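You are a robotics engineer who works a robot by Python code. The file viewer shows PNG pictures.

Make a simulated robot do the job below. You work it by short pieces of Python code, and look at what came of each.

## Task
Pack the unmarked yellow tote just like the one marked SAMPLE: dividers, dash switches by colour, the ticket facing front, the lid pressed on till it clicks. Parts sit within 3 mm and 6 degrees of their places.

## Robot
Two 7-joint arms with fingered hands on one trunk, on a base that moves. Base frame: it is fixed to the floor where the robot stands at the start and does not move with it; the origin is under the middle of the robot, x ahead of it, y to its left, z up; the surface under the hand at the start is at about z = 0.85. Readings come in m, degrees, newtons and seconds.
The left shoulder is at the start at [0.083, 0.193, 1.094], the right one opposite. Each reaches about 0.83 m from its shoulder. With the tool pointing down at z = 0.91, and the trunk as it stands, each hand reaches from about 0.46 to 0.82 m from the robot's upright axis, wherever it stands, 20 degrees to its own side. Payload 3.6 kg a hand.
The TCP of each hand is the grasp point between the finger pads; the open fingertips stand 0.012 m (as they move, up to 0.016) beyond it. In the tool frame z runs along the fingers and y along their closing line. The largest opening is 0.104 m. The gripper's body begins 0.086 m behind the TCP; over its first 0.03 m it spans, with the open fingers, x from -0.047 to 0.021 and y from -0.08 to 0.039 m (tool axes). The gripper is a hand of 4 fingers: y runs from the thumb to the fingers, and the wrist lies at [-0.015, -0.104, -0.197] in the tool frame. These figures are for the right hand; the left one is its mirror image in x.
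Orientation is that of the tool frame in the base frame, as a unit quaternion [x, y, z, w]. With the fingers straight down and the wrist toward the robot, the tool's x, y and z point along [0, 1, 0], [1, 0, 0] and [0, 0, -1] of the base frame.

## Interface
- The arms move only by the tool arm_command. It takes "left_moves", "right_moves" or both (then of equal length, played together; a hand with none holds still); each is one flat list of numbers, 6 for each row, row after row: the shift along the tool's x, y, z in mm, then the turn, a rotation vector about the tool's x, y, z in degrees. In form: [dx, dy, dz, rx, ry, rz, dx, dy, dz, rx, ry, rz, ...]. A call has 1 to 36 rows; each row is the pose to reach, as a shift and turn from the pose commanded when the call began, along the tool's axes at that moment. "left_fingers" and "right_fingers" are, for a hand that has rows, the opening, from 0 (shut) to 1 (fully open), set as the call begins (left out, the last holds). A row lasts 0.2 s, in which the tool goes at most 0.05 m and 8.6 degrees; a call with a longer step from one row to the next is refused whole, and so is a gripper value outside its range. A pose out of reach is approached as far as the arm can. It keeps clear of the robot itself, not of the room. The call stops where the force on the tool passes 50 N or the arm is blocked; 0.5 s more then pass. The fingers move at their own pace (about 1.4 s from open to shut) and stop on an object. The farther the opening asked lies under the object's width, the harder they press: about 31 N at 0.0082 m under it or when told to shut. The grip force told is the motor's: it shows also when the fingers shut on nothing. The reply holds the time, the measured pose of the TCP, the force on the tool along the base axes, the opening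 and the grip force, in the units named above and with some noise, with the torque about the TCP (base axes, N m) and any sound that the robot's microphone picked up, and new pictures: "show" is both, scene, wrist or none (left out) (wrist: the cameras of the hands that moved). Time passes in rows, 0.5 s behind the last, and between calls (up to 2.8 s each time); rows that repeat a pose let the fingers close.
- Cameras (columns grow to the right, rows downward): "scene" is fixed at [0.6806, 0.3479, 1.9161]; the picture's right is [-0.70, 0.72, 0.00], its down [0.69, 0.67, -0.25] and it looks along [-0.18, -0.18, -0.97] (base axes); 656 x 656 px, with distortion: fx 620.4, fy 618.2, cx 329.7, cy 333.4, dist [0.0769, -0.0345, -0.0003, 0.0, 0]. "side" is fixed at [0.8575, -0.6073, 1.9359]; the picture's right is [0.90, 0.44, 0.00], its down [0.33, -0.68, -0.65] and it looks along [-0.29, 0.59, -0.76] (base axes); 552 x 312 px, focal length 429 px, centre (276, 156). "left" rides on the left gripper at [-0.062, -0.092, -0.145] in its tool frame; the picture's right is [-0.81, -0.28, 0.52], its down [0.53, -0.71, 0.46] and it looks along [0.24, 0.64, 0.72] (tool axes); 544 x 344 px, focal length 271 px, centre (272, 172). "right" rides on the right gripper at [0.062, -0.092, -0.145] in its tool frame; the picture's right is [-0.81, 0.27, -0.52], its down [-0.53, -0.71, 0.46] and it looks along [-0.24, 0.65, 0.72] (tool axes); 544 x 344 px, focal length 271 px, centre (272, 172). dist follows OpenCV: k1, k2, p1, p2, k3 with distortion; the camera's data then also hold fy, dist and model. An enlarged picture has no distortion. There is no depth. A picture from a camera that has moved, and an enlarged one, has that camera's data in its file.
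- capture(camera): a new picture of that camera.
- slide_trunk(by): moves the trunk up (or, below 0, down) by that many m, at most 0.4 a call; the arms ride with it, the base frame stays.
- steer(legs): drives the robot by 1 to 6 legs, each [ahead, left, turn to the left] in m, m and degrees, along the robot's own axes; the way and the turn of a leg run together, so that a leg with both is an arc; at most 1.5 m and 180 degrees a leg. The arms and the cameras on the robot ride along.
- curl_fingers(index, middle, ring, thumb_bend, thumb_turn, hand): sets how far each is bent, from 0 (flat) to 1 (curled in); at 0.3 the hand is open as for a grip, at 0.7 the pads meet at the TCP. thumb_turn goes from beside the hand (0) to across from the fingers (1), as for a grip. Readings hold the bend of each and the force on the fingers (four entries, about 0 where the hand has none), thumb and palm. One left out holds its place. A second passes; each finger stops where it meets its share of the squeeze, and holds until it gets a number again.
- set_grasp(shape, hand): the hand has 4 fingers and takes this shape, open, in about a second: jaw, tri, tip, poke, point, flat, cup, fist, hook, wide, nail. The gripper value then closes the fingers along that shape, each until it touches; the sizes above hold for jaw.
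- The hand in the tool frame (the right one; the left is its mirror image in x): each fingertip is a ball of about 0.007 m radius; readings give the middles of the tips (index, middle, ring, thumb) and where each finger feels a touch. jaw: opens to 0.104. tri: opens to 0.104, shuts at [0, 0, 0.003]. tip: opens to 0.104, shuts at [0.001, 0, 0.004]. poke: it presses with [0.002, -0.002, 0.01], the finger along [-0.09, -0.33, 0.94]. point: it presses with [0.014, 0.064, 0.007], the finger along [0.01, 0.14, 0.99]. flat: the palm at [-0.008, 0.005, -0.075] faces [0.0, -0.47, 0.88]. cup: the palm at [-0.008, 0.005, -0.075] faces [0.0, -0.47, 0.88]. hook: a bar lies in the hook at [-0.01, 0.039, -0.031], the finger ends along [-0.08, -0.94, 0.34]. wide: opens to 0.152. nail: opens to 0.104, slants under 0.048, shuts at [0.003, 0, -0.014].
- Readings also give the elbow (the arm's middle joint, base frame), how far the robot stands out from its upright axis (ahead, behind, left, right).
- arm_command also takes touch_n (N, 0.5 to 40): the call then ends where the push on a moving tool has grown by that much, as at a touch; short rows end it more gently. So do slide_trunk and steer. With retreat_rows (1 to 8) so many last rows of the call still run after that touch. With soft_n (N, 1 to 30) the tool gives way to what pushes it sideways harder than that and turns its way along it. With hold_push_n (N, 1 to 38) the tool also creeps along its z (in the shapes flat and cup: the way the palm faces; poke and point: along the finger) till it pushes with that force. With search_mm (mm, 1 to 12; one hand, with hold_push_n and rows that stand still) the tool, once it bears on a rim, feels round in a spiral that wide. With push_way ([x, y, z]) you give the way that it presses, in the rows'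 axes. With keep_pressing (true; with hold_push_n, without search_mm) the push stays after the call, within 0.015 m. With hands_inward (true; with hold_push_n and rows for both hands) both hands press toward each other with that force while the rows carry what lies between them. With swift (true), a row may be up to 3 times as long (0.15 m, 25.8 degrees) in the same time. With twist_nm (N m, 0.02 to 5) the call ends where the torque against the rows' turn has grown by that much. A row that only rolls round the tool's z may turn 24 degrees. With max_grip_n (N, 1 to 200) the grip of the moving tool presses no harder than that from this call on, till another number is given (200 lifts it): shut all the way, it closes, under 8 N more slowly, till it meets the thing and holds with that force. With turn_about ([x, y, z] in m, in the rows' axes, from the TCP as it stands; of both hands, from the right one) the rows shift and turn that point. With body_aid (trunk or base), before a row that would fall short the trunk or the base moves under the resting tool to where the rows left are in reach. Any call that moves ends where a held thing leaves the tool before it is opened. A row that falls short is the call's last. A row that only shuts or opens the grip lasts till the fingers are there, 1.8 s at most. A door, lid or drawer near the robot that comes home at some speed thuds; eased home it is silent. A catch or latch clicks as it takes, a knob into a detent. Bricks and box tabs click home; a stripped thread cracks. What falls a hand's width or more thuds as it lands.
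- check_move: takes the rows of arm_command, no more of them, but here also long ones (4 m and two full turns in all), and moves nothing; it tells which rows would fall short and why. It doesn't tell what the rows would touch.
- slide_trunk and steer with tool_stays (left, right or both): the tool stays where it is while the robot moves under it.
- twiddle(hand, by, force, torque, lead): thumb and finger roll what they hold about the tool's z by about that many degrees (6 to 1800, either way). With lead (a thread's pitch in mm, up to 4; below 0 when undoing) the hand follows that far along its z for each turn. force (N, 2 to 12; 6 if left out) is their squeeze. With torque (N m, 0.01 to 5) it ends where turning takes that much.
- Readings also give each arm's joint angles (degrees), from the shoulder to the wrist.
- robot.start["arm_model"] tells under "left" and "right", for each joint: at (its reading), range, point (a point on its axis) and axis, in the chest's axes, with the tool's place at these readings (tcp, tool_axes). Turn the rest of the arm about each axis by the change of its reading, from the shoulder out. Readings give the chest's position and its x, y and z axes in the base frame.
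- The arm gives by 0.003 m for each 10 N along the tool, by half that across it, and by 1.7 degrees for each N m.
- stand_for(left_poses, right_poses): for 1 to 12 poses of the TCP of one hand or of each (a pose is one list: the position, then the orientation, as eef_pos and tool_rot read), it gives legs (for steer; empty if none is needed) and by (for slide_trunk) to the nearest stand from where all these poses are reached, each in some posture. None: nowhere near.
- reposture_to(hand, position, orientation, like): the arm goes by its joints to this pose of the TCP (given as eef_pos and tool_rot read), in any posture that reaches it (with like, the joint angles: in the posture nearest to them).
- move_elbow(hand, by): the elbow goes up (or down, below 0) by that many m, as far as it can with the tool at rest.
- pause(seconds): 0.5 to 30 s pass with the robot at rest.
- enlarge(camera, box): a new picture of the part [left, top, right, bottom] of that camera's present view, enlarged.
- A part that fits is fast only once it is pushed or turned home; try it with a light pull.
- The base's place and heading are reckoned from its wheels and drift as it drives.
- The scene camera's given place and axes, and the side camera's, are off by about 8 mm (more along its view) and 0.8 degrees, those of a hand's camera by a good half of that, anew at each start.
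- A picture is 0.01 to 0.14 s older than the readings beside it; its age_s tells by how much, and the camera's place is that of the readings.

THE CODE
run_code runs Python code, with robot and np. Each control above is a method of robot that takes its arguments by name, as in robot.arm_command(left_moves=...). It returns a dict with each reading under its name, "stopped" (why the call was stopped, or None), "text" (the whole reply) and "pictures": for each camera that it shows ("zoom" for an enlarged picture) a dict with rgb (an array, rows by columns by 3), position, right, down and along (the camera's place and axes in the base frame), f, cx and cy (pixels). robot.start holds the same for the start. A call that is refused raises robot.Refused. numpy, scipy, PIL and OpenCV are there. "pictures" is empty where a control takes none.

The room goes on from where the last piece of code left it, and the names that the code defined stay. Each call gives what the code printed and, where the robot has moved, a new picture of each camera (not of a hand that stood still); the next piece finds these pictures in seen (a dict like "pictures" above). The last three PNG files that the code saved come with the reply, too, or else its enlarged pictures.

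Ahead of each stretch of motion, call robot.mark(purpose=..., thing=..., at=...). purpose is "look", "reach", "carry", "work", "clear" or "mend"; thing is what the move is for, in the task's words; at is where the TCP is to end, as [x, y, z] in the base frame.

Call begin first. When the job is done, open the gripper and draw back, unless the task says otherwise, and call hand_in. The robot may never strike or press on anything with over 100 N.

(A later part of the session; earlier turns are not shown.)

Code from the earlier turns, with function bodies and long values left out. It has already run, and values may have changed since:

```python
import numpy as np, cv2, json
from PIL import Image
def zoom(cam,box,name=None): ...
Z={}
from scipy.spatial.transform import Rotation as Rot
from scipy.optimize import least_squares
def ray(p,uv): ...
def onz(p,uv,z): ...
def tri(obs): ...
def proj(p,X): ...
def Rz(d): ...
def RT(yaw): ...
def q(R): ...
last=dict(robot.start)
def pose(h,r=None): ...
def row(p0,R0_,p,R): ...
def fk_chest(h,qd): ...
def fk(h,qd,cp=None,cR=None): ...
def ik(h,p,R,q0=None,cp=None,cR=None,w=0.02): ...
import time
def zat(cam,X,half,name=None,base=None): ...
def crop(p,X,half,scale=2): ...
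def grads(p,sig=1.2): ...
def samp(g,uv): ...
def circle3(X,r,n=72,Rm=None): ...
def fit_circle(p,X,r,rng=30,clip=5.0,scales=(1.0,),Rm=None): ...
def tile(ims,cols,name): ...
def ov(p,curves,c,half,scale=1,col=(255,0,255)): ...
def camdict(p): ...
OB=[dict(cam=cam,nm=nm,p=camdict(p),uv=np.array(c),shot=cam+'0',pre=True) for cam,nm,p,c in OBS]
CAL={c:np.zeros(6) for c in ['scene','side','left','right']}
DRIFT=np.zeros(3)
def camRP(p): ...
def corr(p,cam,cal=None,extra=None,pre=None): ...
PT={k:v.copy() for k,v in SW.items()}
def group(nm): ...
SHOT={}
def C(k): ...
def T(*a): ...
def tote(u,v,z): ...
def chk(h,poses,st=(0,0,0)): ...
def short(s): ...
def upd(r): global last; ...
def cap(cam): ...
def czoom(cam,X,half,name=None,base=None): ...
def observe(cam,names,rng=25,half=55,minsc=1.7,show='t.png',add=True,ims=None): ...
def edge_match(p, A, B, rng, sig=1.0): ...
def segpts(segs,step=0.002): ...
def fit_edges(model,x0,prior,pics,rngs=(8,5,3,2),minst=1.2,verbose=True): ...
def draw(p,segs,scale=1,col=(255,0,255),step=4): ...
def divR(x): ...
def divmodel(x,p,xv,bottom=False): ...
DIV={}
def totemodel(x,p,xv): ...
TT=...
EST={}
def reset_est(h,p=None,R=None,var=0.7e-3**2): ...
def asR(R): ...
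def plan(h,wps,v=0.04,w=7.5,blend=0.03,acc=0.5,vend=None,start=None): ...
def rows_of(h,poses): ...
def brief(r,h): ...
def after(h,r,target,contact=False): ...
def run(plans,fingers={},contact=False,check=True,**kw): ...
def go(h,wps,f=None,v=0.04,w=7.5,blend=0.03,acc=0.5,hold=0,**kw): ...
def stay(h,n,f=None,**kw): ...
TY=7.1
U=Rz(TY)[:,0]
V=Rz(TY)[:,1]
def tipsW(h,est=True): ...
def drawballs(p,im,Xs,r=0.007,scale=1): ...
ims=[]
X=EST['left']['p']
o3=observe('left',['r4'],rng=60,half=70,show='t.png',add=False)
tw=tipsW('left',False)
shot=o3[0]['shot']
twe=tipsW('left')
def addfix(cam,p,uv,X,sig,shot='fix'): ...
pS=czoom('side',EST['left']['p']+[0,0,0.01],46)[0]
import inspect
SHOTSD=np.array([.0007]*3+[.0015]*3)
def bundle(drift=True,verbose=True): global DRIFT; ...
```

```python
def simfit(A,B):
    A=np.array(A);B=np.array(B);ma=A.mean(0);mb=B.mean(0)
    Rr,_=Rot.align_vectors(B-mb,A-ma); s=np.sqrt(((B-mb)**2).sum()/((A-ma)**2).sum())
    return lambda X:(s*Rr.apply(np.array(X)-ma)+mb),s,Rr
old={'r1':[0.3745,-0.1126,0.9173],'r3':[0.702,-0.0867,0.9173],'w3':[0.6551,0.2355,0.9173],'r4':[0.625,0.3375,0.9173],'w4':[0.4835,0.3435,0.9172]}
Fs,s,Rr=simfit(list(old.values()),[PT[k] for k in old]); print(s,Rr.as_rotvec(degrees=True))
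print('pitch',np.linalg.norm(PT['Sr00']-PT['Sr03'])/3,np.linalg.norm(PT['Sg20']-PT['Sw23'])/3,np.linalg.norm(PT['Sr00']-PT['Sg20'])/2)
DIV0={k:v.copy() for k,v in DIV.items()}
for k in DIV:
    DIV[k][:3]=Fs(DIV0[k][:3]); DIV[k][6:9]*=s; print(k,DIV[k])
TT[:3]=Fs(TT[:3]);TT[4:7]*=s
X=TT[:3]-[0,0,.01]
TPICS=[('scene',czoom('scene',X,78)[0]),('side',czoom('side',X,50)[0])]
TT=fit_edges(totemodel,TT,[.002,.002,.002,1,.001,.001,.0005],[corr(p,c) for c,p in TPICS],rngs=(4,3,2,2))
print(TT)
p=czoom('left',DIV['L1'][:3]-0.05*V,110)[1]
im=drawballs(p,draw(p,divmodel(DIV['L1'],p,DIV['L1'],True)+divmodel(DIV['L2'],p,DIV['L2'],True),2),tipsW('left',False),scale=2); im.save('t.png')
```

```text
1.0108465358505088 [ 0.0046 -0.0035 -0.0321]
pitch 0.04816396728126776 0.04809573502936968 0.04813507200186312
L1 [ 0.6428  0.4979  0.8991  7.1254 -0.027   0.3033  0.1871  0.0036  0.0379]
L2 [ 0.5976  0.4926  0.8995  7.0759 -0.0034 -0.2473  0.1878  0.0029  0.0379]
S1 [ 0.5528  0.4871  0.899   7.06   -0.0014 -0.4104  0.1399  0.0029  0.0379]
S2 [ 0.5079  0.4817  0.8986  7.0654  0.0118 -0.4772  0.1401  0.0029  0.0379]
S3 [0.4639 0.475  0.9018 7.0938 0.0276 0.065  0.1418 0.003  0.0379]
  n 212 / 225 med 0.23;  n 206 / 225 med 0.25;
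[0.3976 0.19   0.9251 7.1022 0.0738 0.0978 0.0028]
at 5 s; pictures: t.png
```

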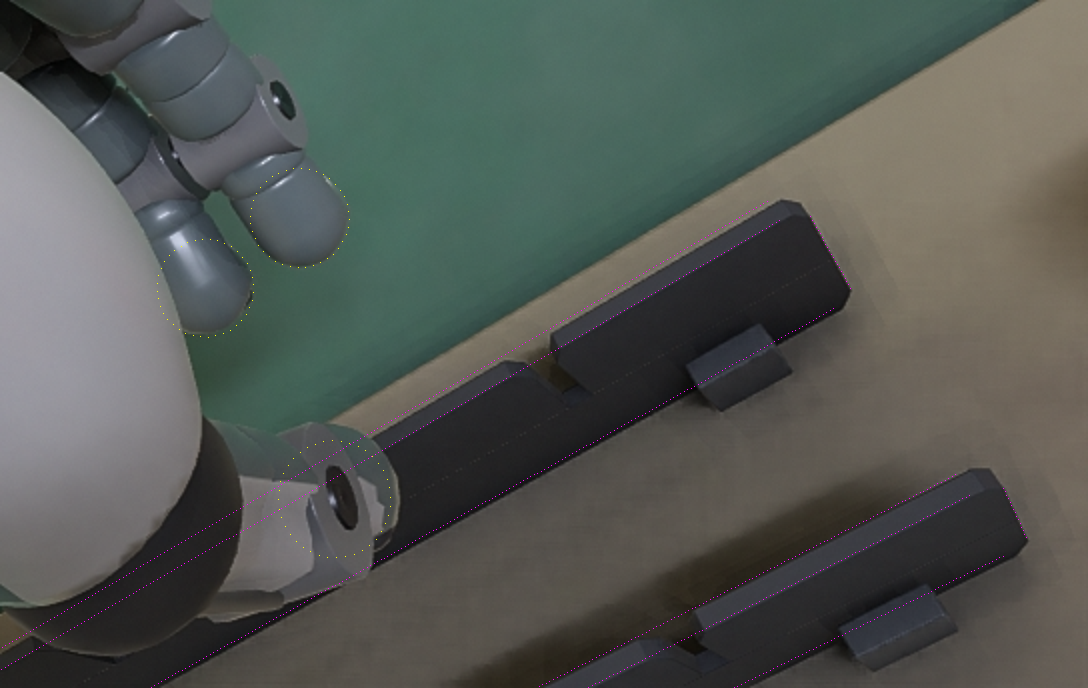

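```python
G=np.r_[DIV['L1'][:2],0]-0.020*V
robot.mark(purpose='reach',thing='long divider',at=[*G[:2],0.891])
r=go('left',[(G+[0,0,0.925],TY),(G+[0,0,0.891],TY)],v=0.025)
r=stay('left',1,f=0,max_grip_n=20,contact=True)
print(r['text'])
```

```text
left t 6.4 stop: None | pos [0.6458 0.4774 0.8906] est [0.6455 0.4778 0.8908] | F [0.3, 0.4, 0.5] T [0.03, 0.0, 0.0] gap 0.0238 grip 0.1 [0.0, 0.1, 0.1, 0.1, 0.1, 0.0]
    {"left joints allow a turn about the tool's z of": [10.0, -50.0]}
left t 7.9 stop: None | pos [0.6459 0.4775 0.8911] est [0.6455 0.4778 0.8908] | F [0.6, -0.2, -0.3] T [0.01, -0.02, -0.03] gap 0.0 grip 19.7 [8.1, 8.8, 0.1, 0.1, 16.7, 0.0]
    {"left joints allow a turn about the tool's z of": [10.0, -50.0], 'left_mean force': [0.1, 0.1, 0.14], 'left_touch': [[-0.0087, -0.0008, 0.004], [0.0087, -0.0009, 0.0044], None, [0.0001, -0.0032, 0.0027]]}
time_s: 7.9
left_eef_pos: [0.6459, 0.4775, 0.8911]
left_tool_rot: [0.661, 0.75, 0.0, -0.001]
left_force: [0.6, -0.2, -0.3]
left_mean force: [0.1, 0.1, 0.14]
left_ft_torque: [0.01, -0.02, -0.03]
left_finger_gap: 0.0
left_finger_force: 19.7
left_shape: tri
left_bend: [0.71, 0.71, 0.97, 0.7, 1.0]
left_finger forces: [8.1, 8.8, 0.1, 0.1, 16.7, 0.0]
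left_fingertips: [[-0.0092, 0.0041, 0.0039], [0.009, 0.0035, 0.0032], [0.025, -0.0069, -0.058], [0.0002, -0.0098, 0.0024]]
left_touch: [[-0.0087, -0.0008, 0.004], [0.0087, -0.0009, 0.0044], -, [0.0001, -0.0032, 0.0027]]
left_joint angles: [107.7, 28.9, -39.2, 37.1, 48.2, -65.7, -2.8]
left_elbow: [0.2635, 0.4101, 1.0443]
right_eef_pos: [0.5249, 0.0677, 1.1873]
right_tool_rot: [0.664, 0.748, 0.0, 0.0]
right_force: [0.0, 0.1, 0.1]
right_mean force: [0.16, -0.07, 0.07]
right_ft_torque: [-0.04, -0.03, -0.01]
right_finger_gap: 0.1036
right_finger_force: 0.1
right_shape: jaw
right_bend: [0.3, 0.3, 0.3, 0.3, 0.97]
right_finger forces: [0.0, 0.0, 0.1, 0.1, 0.0, 0.1]
right_fingertips: [[0.0066, 0.0578, 0.0035], [-0.0113, 0.0591, 0.0041], [-0.0282, 0.0587, -0.0003], [-0.0002, -0.0585, 0.0021]]
right_joint angles: [149.4, 20.1, -74.2, 77.0, -102.5, 99.4, -125.5]
right_elbow: [0.3241, -0.1874, 1.2426]
left joints allow a turn about the tool's z of: [10.0, -50.0]
trunk travel left (down, up): [-0.325, 0.211]
robot x, y, heading: [-0.0571, 0.0405, 6.9]
stands out: [0.795, 0.279, 0.421, 0.347]
chest position: [0.0086, 0.0501, 1.1069]
chest axes: [[0.834, 0.0998, -0.5427], [-0.1189, 0.9929, 0.0], [0.5388, 0.0645, 0.8399]]
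at 8 s; pictures: scene, left, side
```

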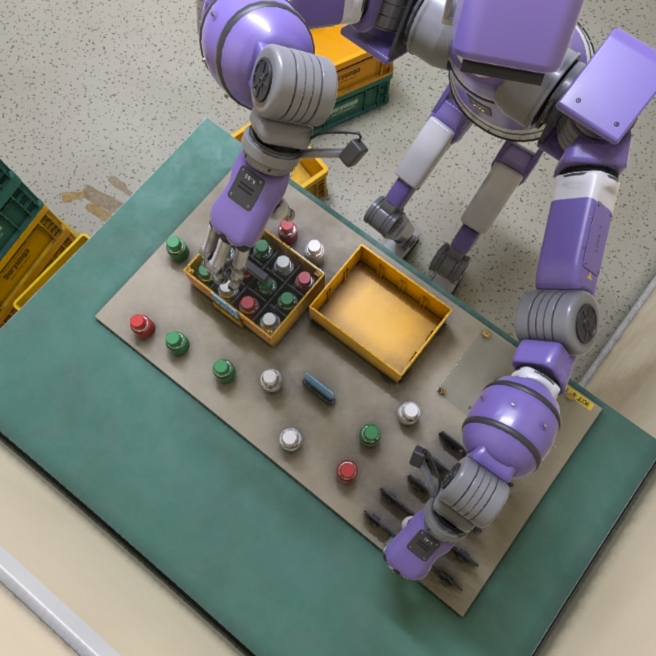

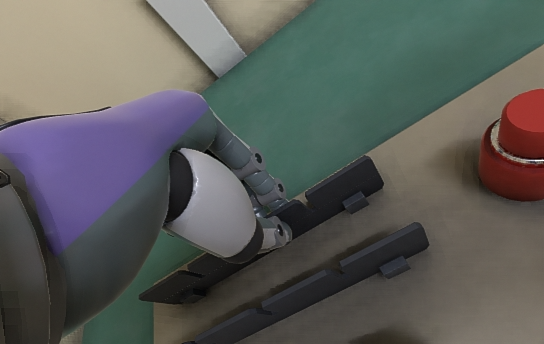

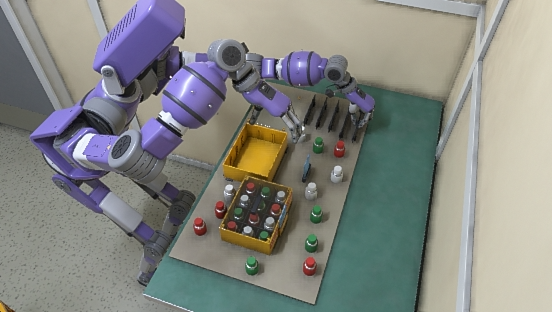

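```python
def tote(u,v,z): return np.r_[TT[:2],0]+Rz(TT[3])@np.array([u,v,z])
tgt=tote(0.024+0.002,-0.020,0.966)
robot.mark(purpose='carry',thing='long divider',at=list(tote(0.026,-0.02,0.895)))
r=go('left',[(G+[0,0,0.96],TY,0.025),(G+[-0.06,-0.06,0.99],TY),(tgt+[0.02,0.04,0.022],TY),(tgt,TY)],v=0.04)
print(r['left_fingertips'],r['left_touch'],r['left_elbow'],r['left_joint angles'])
```

```text
left t 11.0 stop: None | pos [0.4254 0.172  0.9678] est [0.4256 0.1725 0.9671] | F [1.2, 0.2, 1.3] T [0.02, 0.02, 0.01] gap 0.0 grip 19.6 [9.3, 9.8, 0.0, 0.1, 19.1, 0.0]
    {"left joints allow a turn about the tool's z of": [220.0, -80.0], 'left_touch': [[-0.0069, -0.0004, 0.0035], [0.0091, -0.0005, 0.0037], None, [0.0015, -0.0036, 0.0031]]}
[[-0.007, 0.0045, 0.0033], [0.0105, 0.0029, 0.0039], [0.025, -0.0038, -0.0649], [-0.0005, -0.0083, 0.0031]] [[-0.0069, -0.0004, 0.0035], [0.0091, -0.0005, 0.0037], None, [0.0015, -0.0036, 0.0031]] [0.243, 0.4388, 1.071] [115.7, 36.9, -67.7, 124.4, 57.3, -103.0, 77.0]
at 11 s; pictures: scene, left, side
```

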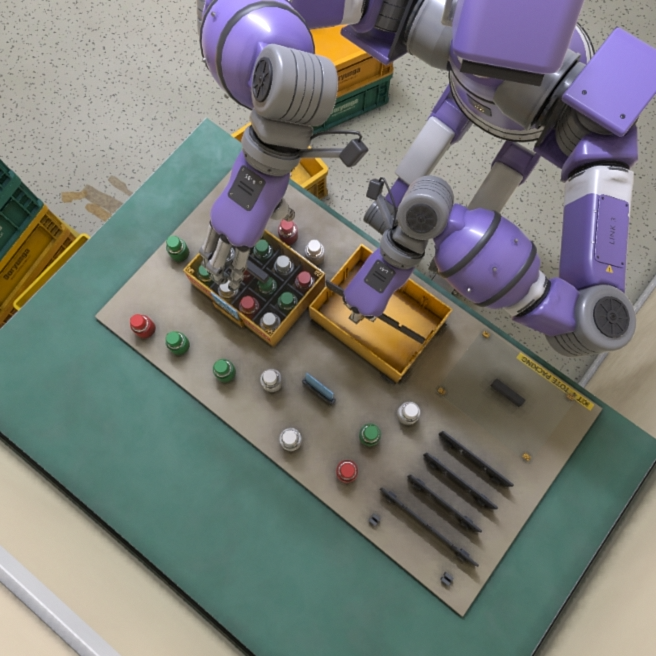

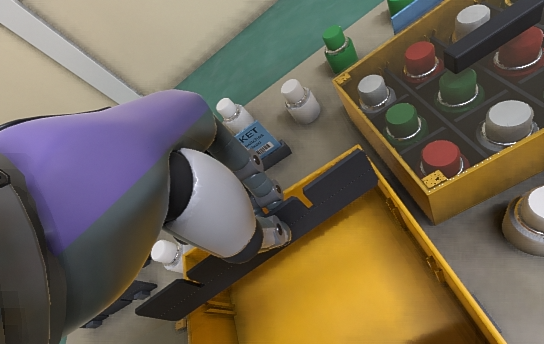

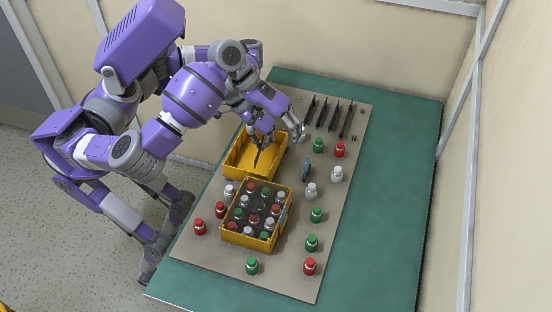

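```python
ims=[]
o=observe('left',['w2','w3','g3','w4','Sw23','Sg13','Sr03','Sr22','Sw02','Sw21'],ims=ims,rng=20,half=60)
bundle()
def divmodel2(x,p,xv):
    Rm=divR(x);c=x[:3];L,t,H=x[6:9]
    cam=divR(xv).T@(p['position']-xv[:3]); sg=1 if cam[0]>0 else -1
    W=lambda a,b,z: c+Rm@np.array([a,b,z])
    ch=0.004; segs=[]
    segs.append((W(-sg*t/2,-L/2+ch,0),W(-sg*t/2,L/2-ch,0),70))
    segs.append((W(sg*t/2,-L/2+ch,-H),W(sg*t/2,L/2-ch,-H),70))
    for e in (-1,1):
        vis=cam[1]*e>xv[6]/2
        segs.append((W((-sg if vis else sg)*t/2,e*L/2,-ch),W((-sg if vis else sg)*t/2,e*L/2,-H+ch),16))
    return segs
def heldpics(h,X):
    return [czoom('scene',X,60)[1],czoom('side',X,46)[1],czoom(h,EST[h]['p']+[0,0,-0.01],150)[1]]
x0=np.r_[EST['left']['p']+0.02*V-0.002*U+[0,0,0.008],TY,0,0,0.1875,0.003,0.038]
pics=heldpics('left',x0[:3]-[0,0,.02])
x=fit_edges(divmodel2,x0,[.004,.004,.004,3,3,5,.0005,.0001,.0005],pics,rngs=(25,18,12,8,5,3,2))
print(x)
tile([draw(p,divmodel2(x,p,x),col=(255,0,255)) for p in pics],2,'t2.png')
```

```text
left5 w2 off mm [-2.4  1.2] r 10.49 sc 2.46
left5 w3 off mm [-2.8  1. ] r 10.6 sc 2.73
left5 g3 off mm [-2.6  1.2] r 10.39 sc 1.57
left5 w4 off mm [-3.2  1.6] r 10.6 sc 2.69
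left5 Sw23 off mm [-2.3  1.4] r 10.49 sc 3.02
left5 Sg13 off mm [-2.1  1.4] r 10.49 sc 2.03
left5 Sr03 off mm [-2.2  1.6] r 10.49 sc 2.25
left5 Sr22 off mm [-2.3  1.6] r 10.49 sc 1.99
left5 Sw02 off mm [-2.7  2. ] r 10.49 sc 3.01
cost 56.8 n 88 rms mm 0.28
scene [ -2.9   3.  -16.8] [ 0.37  0.1  -1.07]
side [ 1.7 -2.6  4.7] [ 0.42 -0.06 -0.12]
left [-3.5  1.6  2.9] [-0.19  0.62  0.26]
right [-0.6 -0.1  4.5] [0.02 0.04 0.25]
drift [-0.0005  0.0007 -0.0002] point sd mm [1.  1.2 1. ]
worst [('fix', 'side', 'tip', 1.26), ('fix', 'scene', 'tip', 1.12), ('fix', 'side', 'tip', 0.97), ('scene0', 'scene', 'r4', 0.74), ('scene0', 'scene', 'pL1', 0.48), ('left4', 'left', 'pL1', 0.48), ('scene0', 'scene', 'w3', 0.4)]
  left0 [-0.1  0.4  0.1] [-0.03  0.01 -0.01]
  left1 [-0.3 -0.2  0.4] [ 0.01 -0.03  0.03]
  left4 [ 0.2  0.4 -0.5] [-0.02  0.02  0.01]
  left5 [ 0.6 -0.5  0.2] [ 0.02  0.07 -0.01]
  right0 [-0.1  0.4  0.8] [-0.05  0.02 -0.01]
  right2 [ 0.1 -0.4 -0.8] [ 0.05 -0.01  0.03]
  n 66 / 172 med 0.74;  n 120 / 172 med 0.78;  n 134 / 172 med 0.17;
[ 0.4259  0.1962  0.9682  9.0919 -4.8324  6.0903  0.1874  0.003   0.0382]
at 11 s; pictures: t.png, t2.png
```

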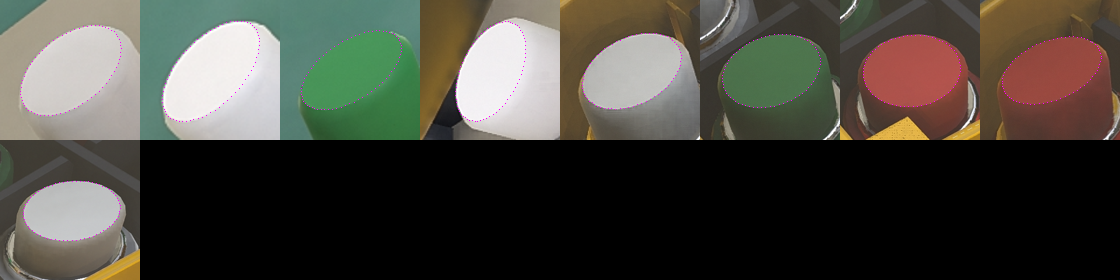

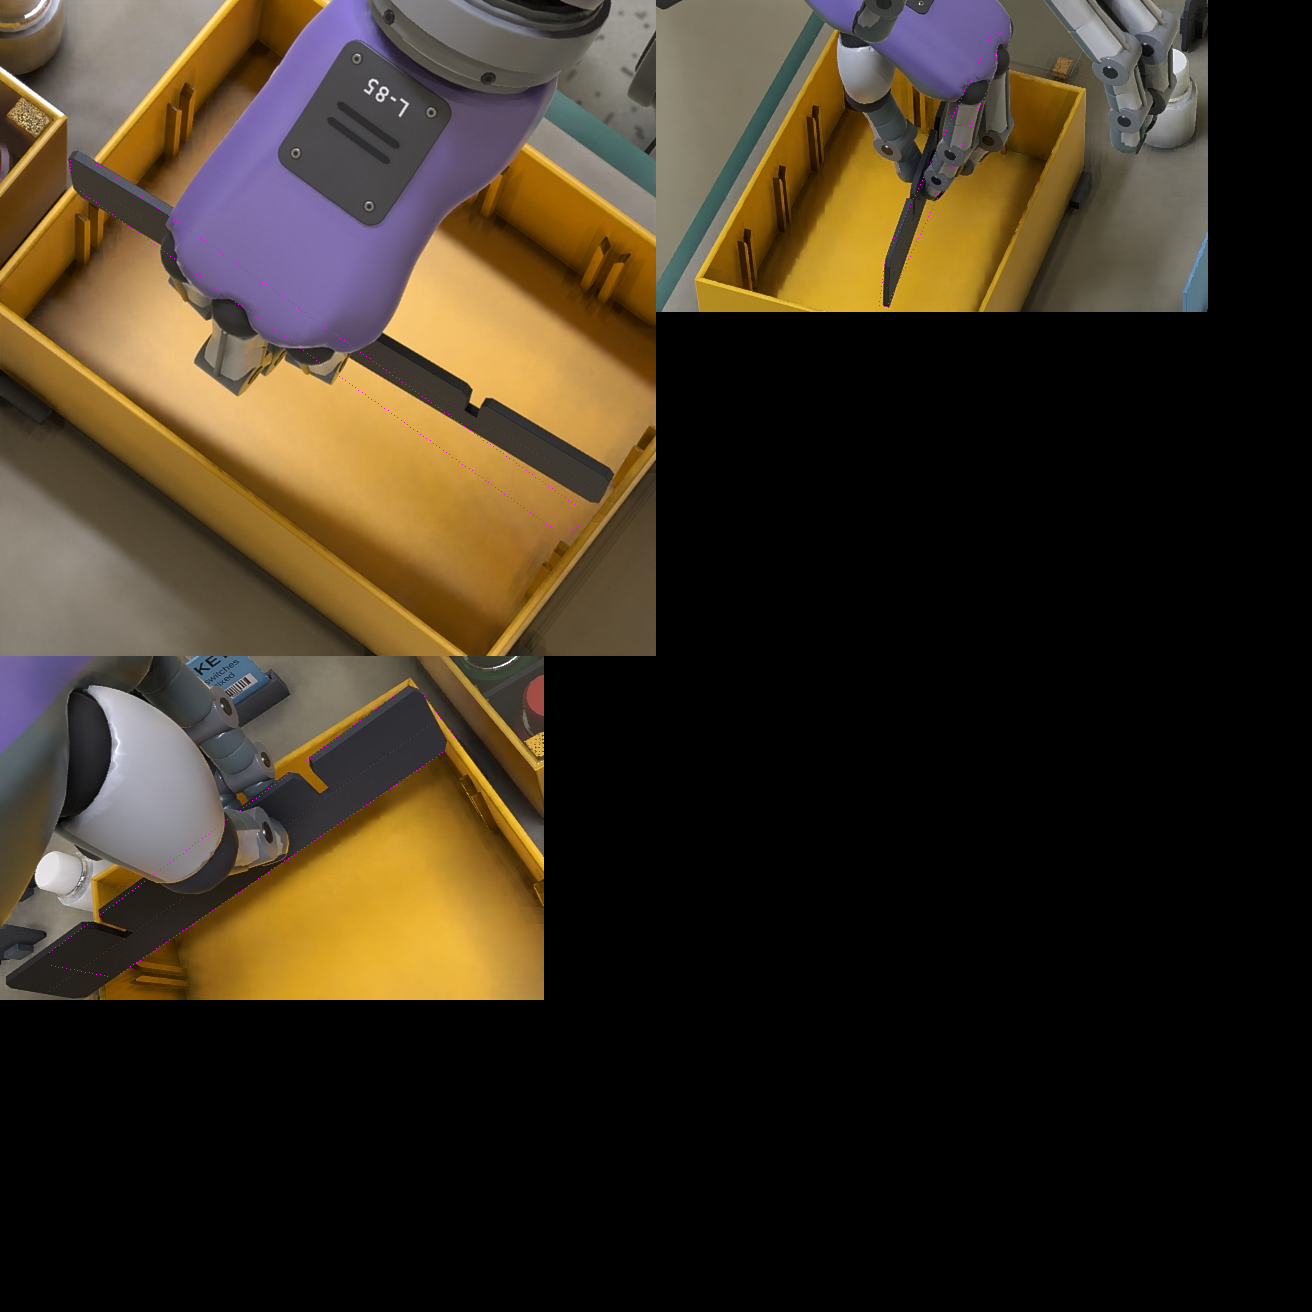

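```python
def darkpic(p):
    im=cv2.GaussianBlur(p['rgb'],(0,0),1).astype(int); mx=im.max(2);mn=im.min(2)
    m=((mx<105)&(mx-mn<24)&(im[...,2]>=im[...,0]-9)).astype(np.uint8)
    m=cv2.morphologyEx(m,cv2.MORPH_OPEN,np.ones((3,3),np.uint8))
    o={k:v for k,v in p.items() if not k.startswith('_g')}; o['rgb']=np.repeat(m[...,None]*200,3,2).astype(np.uint8); return o
def escore(model,x,pics):
    sc=0
    for p in pics:
        A,B=segpts(model(x,p,x)); uv,nr,st=edge_match(p,A,B,2); e=np.abs(((proj(p,A)-uv)*nr).sum(1)); sc+=((st>3)*(e<1.3)).sum()
    return sc
def fit_held(x0,pics,n=12,sd=[.003,.003,.003,3,3,5],model=None,mask=darkpic):
    model=model or divmodel2
    dp=[mask(p) for p in pics]; rs=np.random.RandomState(0); best=None
    for i in range(n):
        xi=np.array(x0,float); 
        if i: xi[:6]+=rs.randn(6)*np.array(sd)
        x=fit_edges(model,xi,[.006,.006,.006,6,6,10,.0002,.0001,.0002],dp,rngs=(30,18,10,5),verbose=False)
        s=escore(model,x,dp)
        if best is None or s>best[0]: best=(s,x)
    x=fit_edges(model,best[1],[.003,.003,.003,3,3,5,.0005,.0001,.0005],pics,rngs=(4,3,2,2))
    print('score',best[0],escore(model,x,pics)); return x
t=time.time()
x=fit_held(x0,pics); print(x,time.time()-t)
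tile([draw(p,divmodel2(x,p,x),col=(255,0,255)) for p in pics],2,'t2.png')
TT=fit_edges(totemodel,TT,[.002,.002,.002,1,.001,.001,.0005],[corr(p,c) for c,p in TPICS],rngs=(8,6,4,3,2,2));print(TT)
print('pitch',np.linalg.norm(PT['Sr00']-PT['Sr03'])/3)
```

```text
n 130 / 172 med 0.34;  n 114 / 172 med 0.26;  n 140 / 172 med 0.2;
score 169 354
[ 0.4231  0.1954  0.9746 12.6651  0.8351  7.8388  0.1873  0.003   0.0375] 36.42884373664856
  n 213 / 225 med 0.23;  n 206 / 225 med 0.25;
[0.3979 0.1916 0.9251 7.0103 0.0735 0.0975 0.0028]
pitch 0.048015429878262406
at 11 s; pictures: t2.png
```

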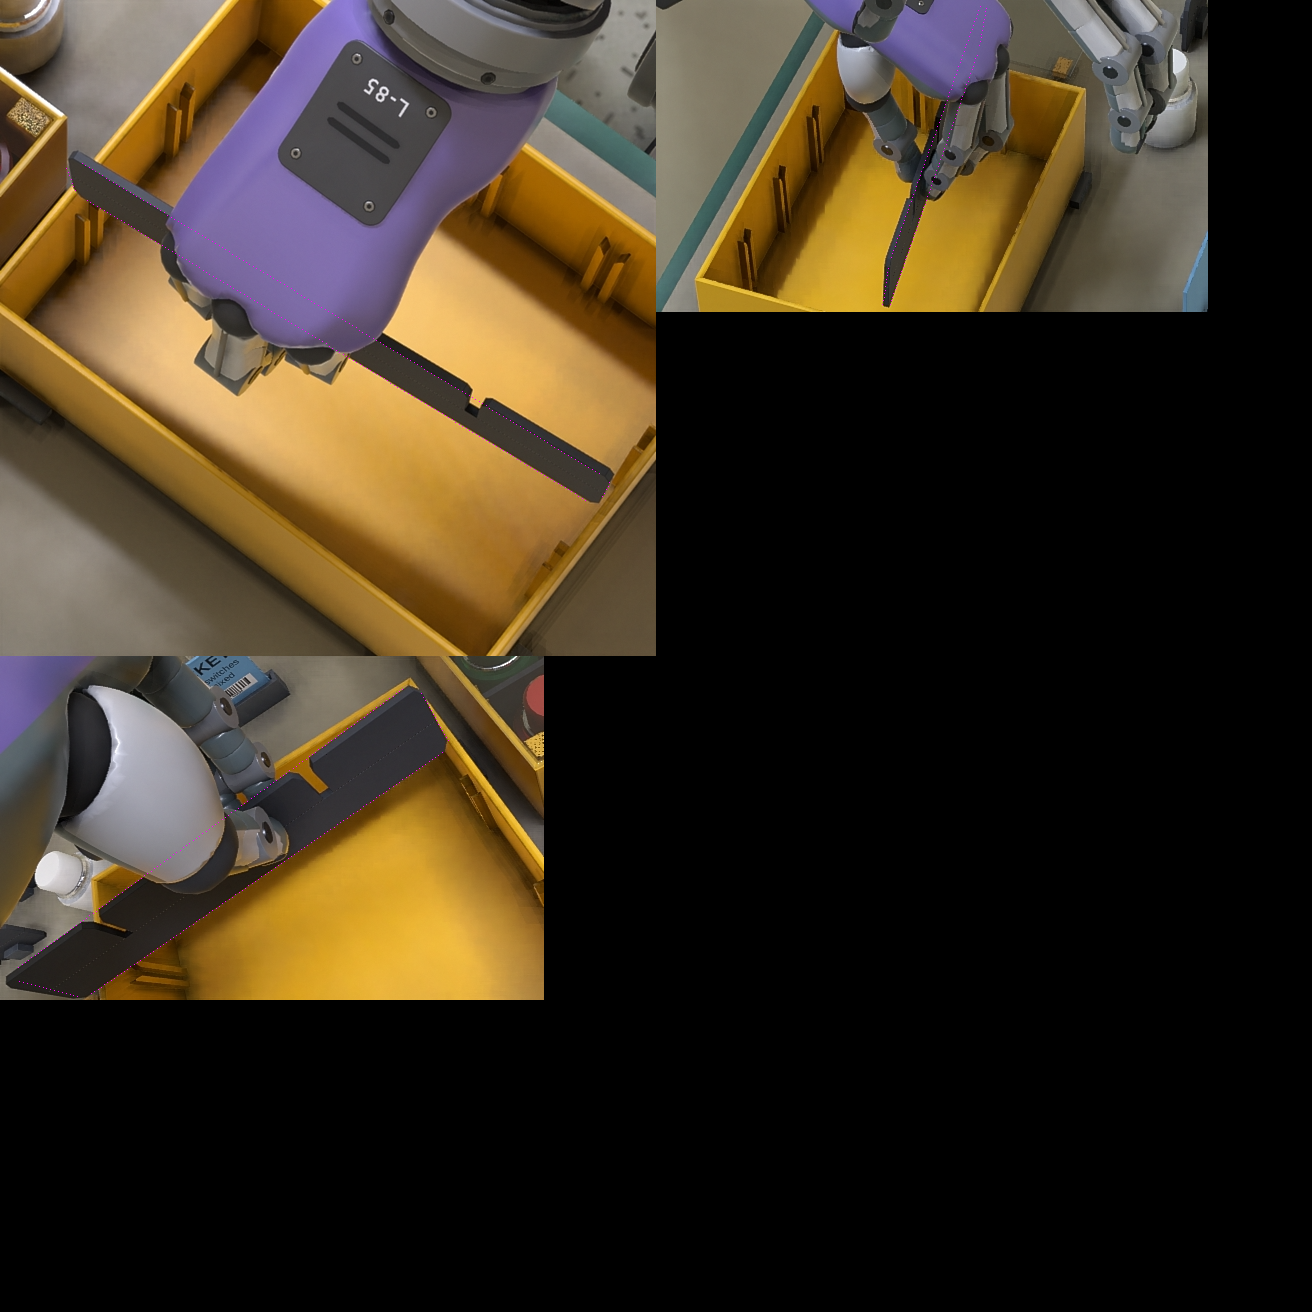

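```python
def divmodel3(x,p,xv):
    Rm=divR(x);c=x[:3];L,t,H=x[6:9]
    cam=divR(xv).T@(p['position']-xv[:3]); sg=1 if cam[0]>0 else -1
    W=lambda a,b,z: c+Rm@np.array([a,b,z])
    return divmodel2(x,p,xv)+[(W(sg*t/2,-L/2+.004,0),W(sg*t/2,L/2-.004,0),50)]
def polar_fit(x,pics,verbose=True):
    # try small shifts so that the two top edges lock on the right lines
    best=None
    for dz,da in [(0,0),(.0015,0),(-.0015,0),(0,3),(0,-3),(.0015,-3),(.003,0)]:
        xi=x.copy(); xi[2]+=dz; xi[5]+=da; xi[6:9]=[x[6],0.003,0.038]
        y=fit_edges(divmodel3,xi,[.003,.003,.003,3,3,5,.0003,.00005,.0002],pics,rngs=(6,4,3,2),verbose=False); s=escore(divmodel3,y,pics)
        if verbose: print(s,y)
        if best is None or s>best[0]: best=(s,y)
    return best[1]
pics[2]=corr(czoom('left',EST['left']['p']+[0,0,-0.01],150)[0],'left',extra=SHOT['left5'])
x=polar_fit(x,pics)
ims=[draw(p,divmodel3(x,p,x),2,col=(255,0,255)) for p in pics]
tile([ims[0].crop((100,250,1300,1050)),ims[2]],1,'t2.png')
```

```text
376 [ 0.4231  0.1954  0.9746 12.6233  0.7939  7.5911  0.1873  0.003   0.0378]
374 [ 0.4231  0.1954  0.9746 12.6196  0.7879  7.5928  0.1873  0.003   0.0378]
374 [ 0.4231  0.1954  0.9746 12.6167  0.7853  7.5887  0.1873  0.003   0.0378]
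375 [ 0.4231  0.1954  0.9746 12.6204  0.7867  7.591   0.1873  0.003   0.0378]
373 [ 0.4231  0.1954  0.9746 12.6152  0.7793  7.5775  0.1873  0.003   0.0378]
375 [ 0.4231  0.1954  0.9746 12.6154  0.7823  7.58    0.1873  0.003   0.0378]
379 [ 0.4231  0.1953  0.9747 12.6317  0.7966  7.6171  0.1873  0.003   0.0378]
at 11 s; pictures: t2.png
```

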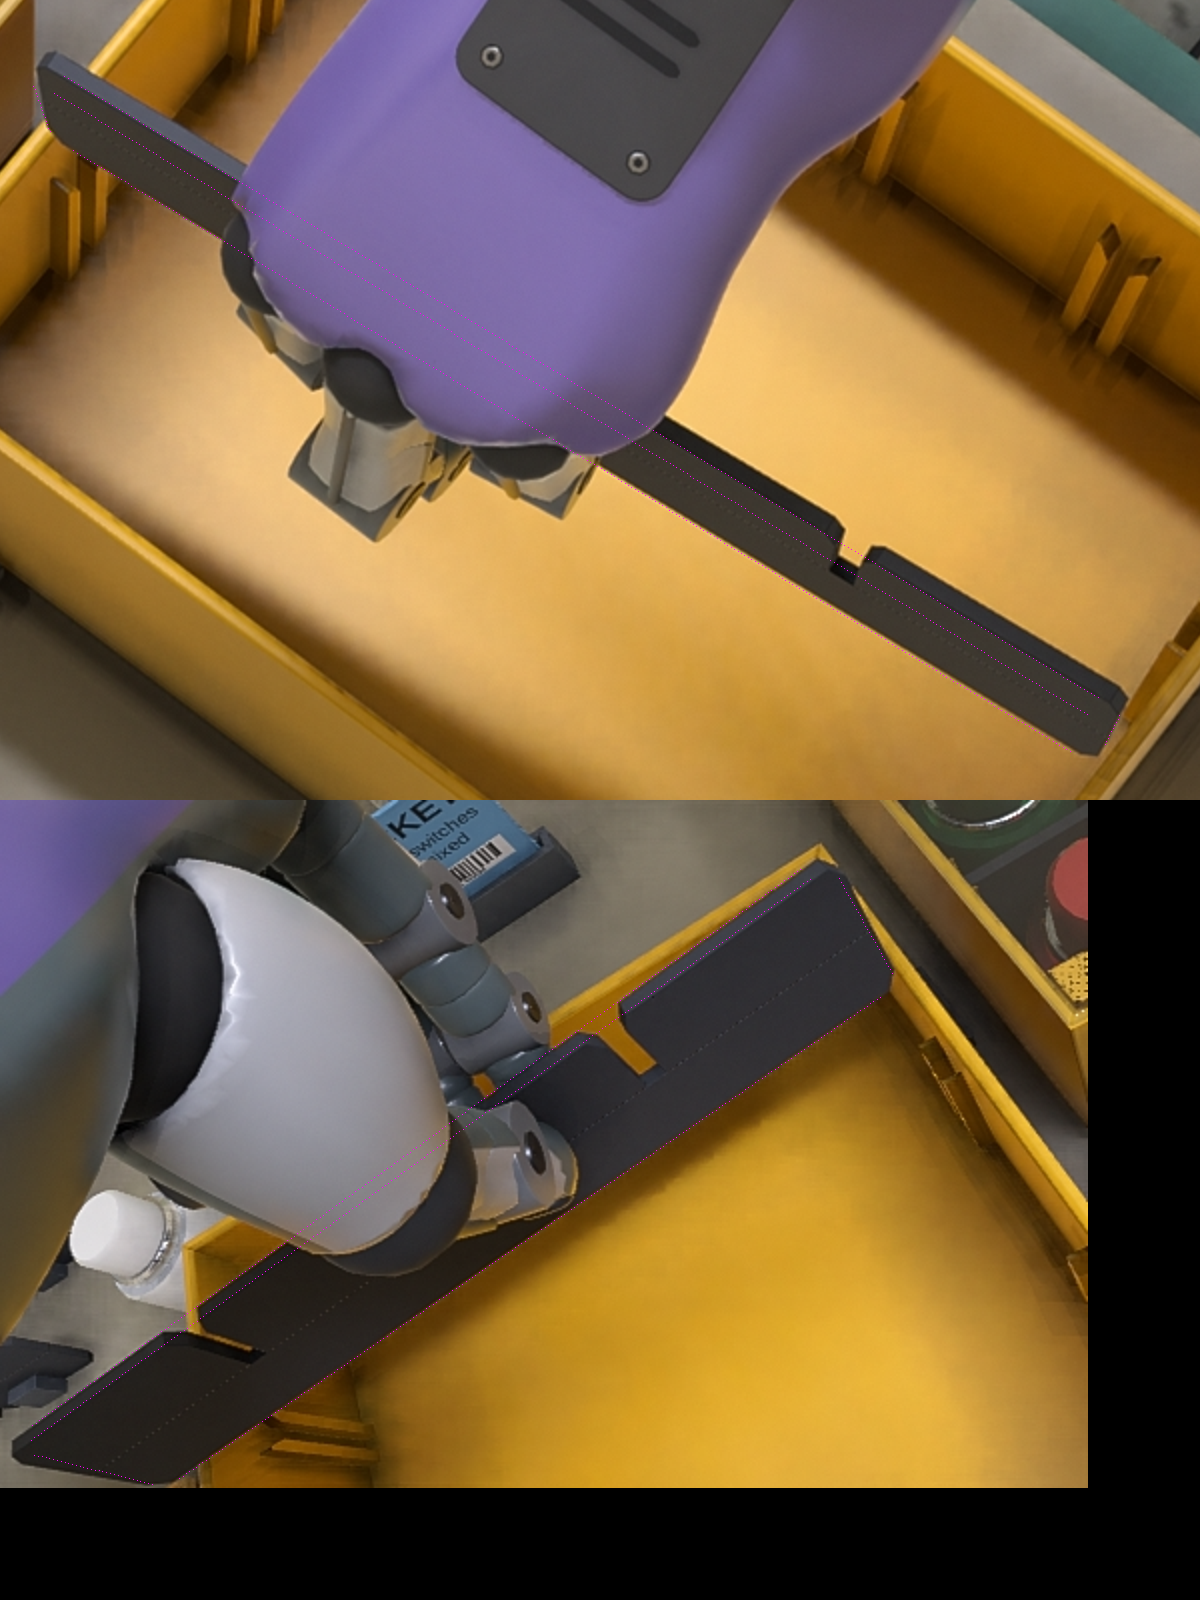

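```python
for dz,da,dH,du in [(.004,-3,.004,-.0015),(.003,-5,.003,-.002),(.006,-3,.006,-.001),(.002,-6,0,-.002)]:
    xi=x.copy(); xi[2]+=dz; xi[5]+=da; xi[8]+=dH; xi[:3]+=du*U
    y=fit_edges(divmodel3,xi,[.003,.003,.003,3,3,5,.002,.00005,.005],pics,rngs=(6,5,4,3,2),verbose=False); print(escore(divmodel3,y,pics),y)
    if dz==.004: yb=y
ims=[draw(p,divmodel3(yb,p,yb),2,col=(255,0,255)) for p in pics]
tile([ims[0].crop((100,250,1300,1050)),ims[2]],1,'t2.png')
```

```text
432 [ 0.422   0.1946  0.9802 12.6496  0.9254  5.0953  0.1878  0.003   0.0426]
469 [ 0.4212  0.1944  0.9774 12.6624  0.9658  4.2596  0.1878  0.003   0.0398]
436 [ 0.422   0.1946  0.9802 12.6548  0.912   5.1015  0.1878  0.003   0.0426]
470 [ 0.4212  0.1944  0.9774 12.6623  0.9638  4.2598  0.1878  0.003   0.0398]
at 11 s; pictures: t2.png
```

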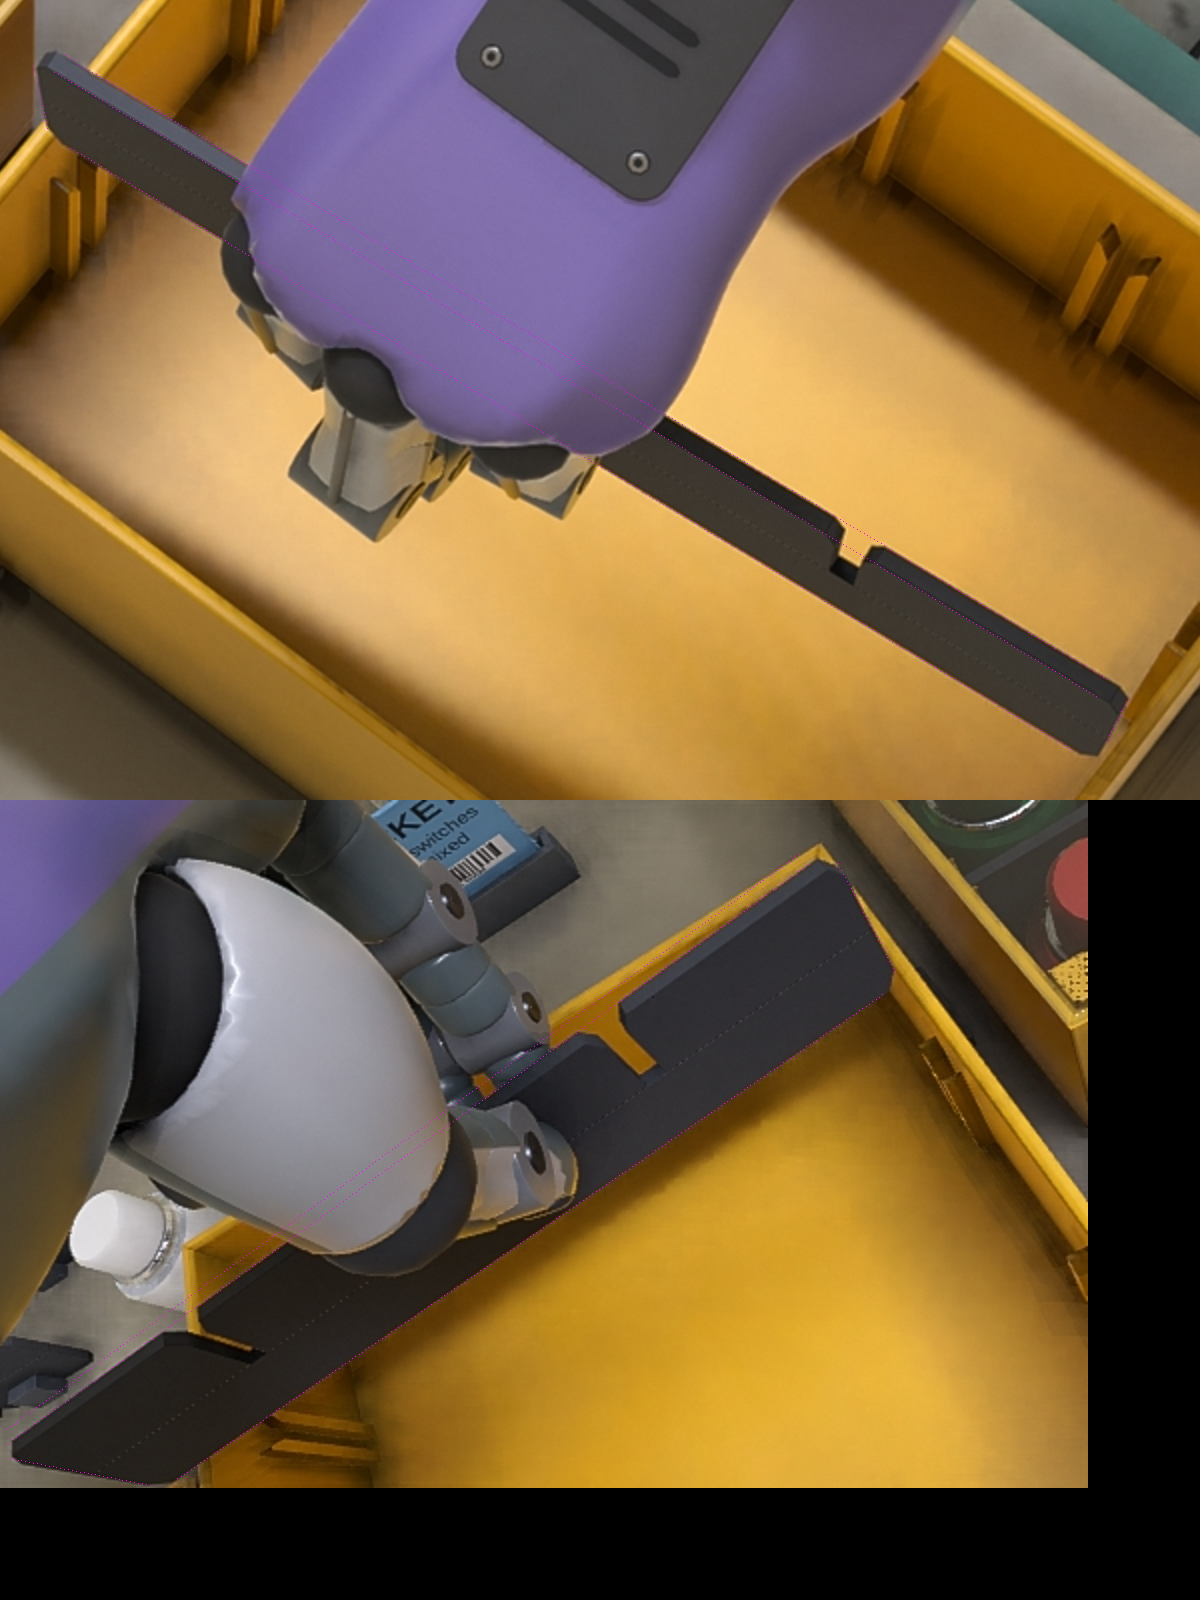

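```python
x=y.copy(); print(x)
def hand_for(h,Xc,Rc,Xt,Rt):
    p,R=EST[h]['p'],EST[h]['R']; dR=Rt@Rc.T
    return np.array(Xt)+dR@(p-Xc), dR@R
p1,R1=hand_for('left',x[:3],divR(x),tote(0.024,0,0.9685),Rz(TT[3]))
r=go('left',[(p1,R1)],v=0.02,w=4)
x1=np.r_[tote(0.024,0,0.9685),TT[3],0,0,0.1878,0.003,0.040]
def refit(h,x1,show=True,starts=((0,0,0),(.0015,0,0),(-.0015,0,0),(0,3,0),(0,-3,0),(0,0,1.5),(0,0,-1.5))):
    pics=heldpics(h,x1[:3]-[0,0,.02]); dp=[darkpic(p) for p in pics]; res=[]
    for k,(dz,da,dy) in enumerate(starts):
        xi=x1.copy(); xi[2]+=dz; xi[5]+=da; xi[3]+=dy
        xi=fit_edges(divmodel2,xi,[.004,.004,.004,4,4,6,.0001,.00005,.0001],dp,rngs=(16,10,6),verbose=False)
        y=fit_edges(divmodel3,xi,[.003,.003,.003,3,3,5,.0002,.00005,.0001],pics,rngs=(5,3,2),verbose=False); res.append((escore(divmodel3,y,pics),y))
    res.sort(key=lambda a:-a[0]); y=res[0][1]
    for s,a in res[:4]: print(s,a)
    if show:
        ims=[draw(p,divmodel3(y,p,y),1.5,col=(255,0,255)) for p in pics]
        o=Image.new('RGB',(1812,990)); o.paste(ims[0],(0,0)); o.paste(ims[1],(984,0)); o.paste(ims[2],(984,470)); o.save('t2.png')
    return y
x=refit('left',x1)
print('in tote',Rz(-TT[3])@(x[:3]-np.r_[TT[:2],0]),x[3]-TT[3],x[4:6])
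```

```text
[ 0.4212  0.1944  0.9774 12.6623  0.9638  4.2598  0.1878  0.003   0.0398]
left t 12.0 stop: None | pos [0.4247 0.1732 0.9574] est [0.4247 0.1726 0.9581] | F [0.9, 0.0, -1.1] T [-0.03, -0.01, 0.03] gap 0.0 grip 20.3 [9.6, 10.2, 0.0, 0.0, 19.8, 0.1]
    {"left joints allow a turn about the tool's z of": [220.0, -100.0], 'left_touch': [[-0.0066, 0.0, 0.0038], [0.009, -0.0015, 0.0038], None, [0.0011, -0.003, 0.0019]]}
343 [0.4227 0.1958 0.965  7.557  0.9119 0.8112 0.1878 0.003  0.04  ]
342 [0.4227 0.1959 0.965  7.5617 0.907  0.8066 0.1878 0.003  0.04  ]
340 [0.4227 0.1959 0.965  7.5583 0.912  0.8212 0.1878 0.003  0.04  ]
339 [0.4227 0.1959 0.965  7.5515 0.8929 0.7947 0.1878 0.003  0.04  ]
in tote [0.0252 0.0012 0.965 ] 0.546782978183816 [0.9119 0.8112]
at 12 s; pictures: scene, left, side, t2.png
```

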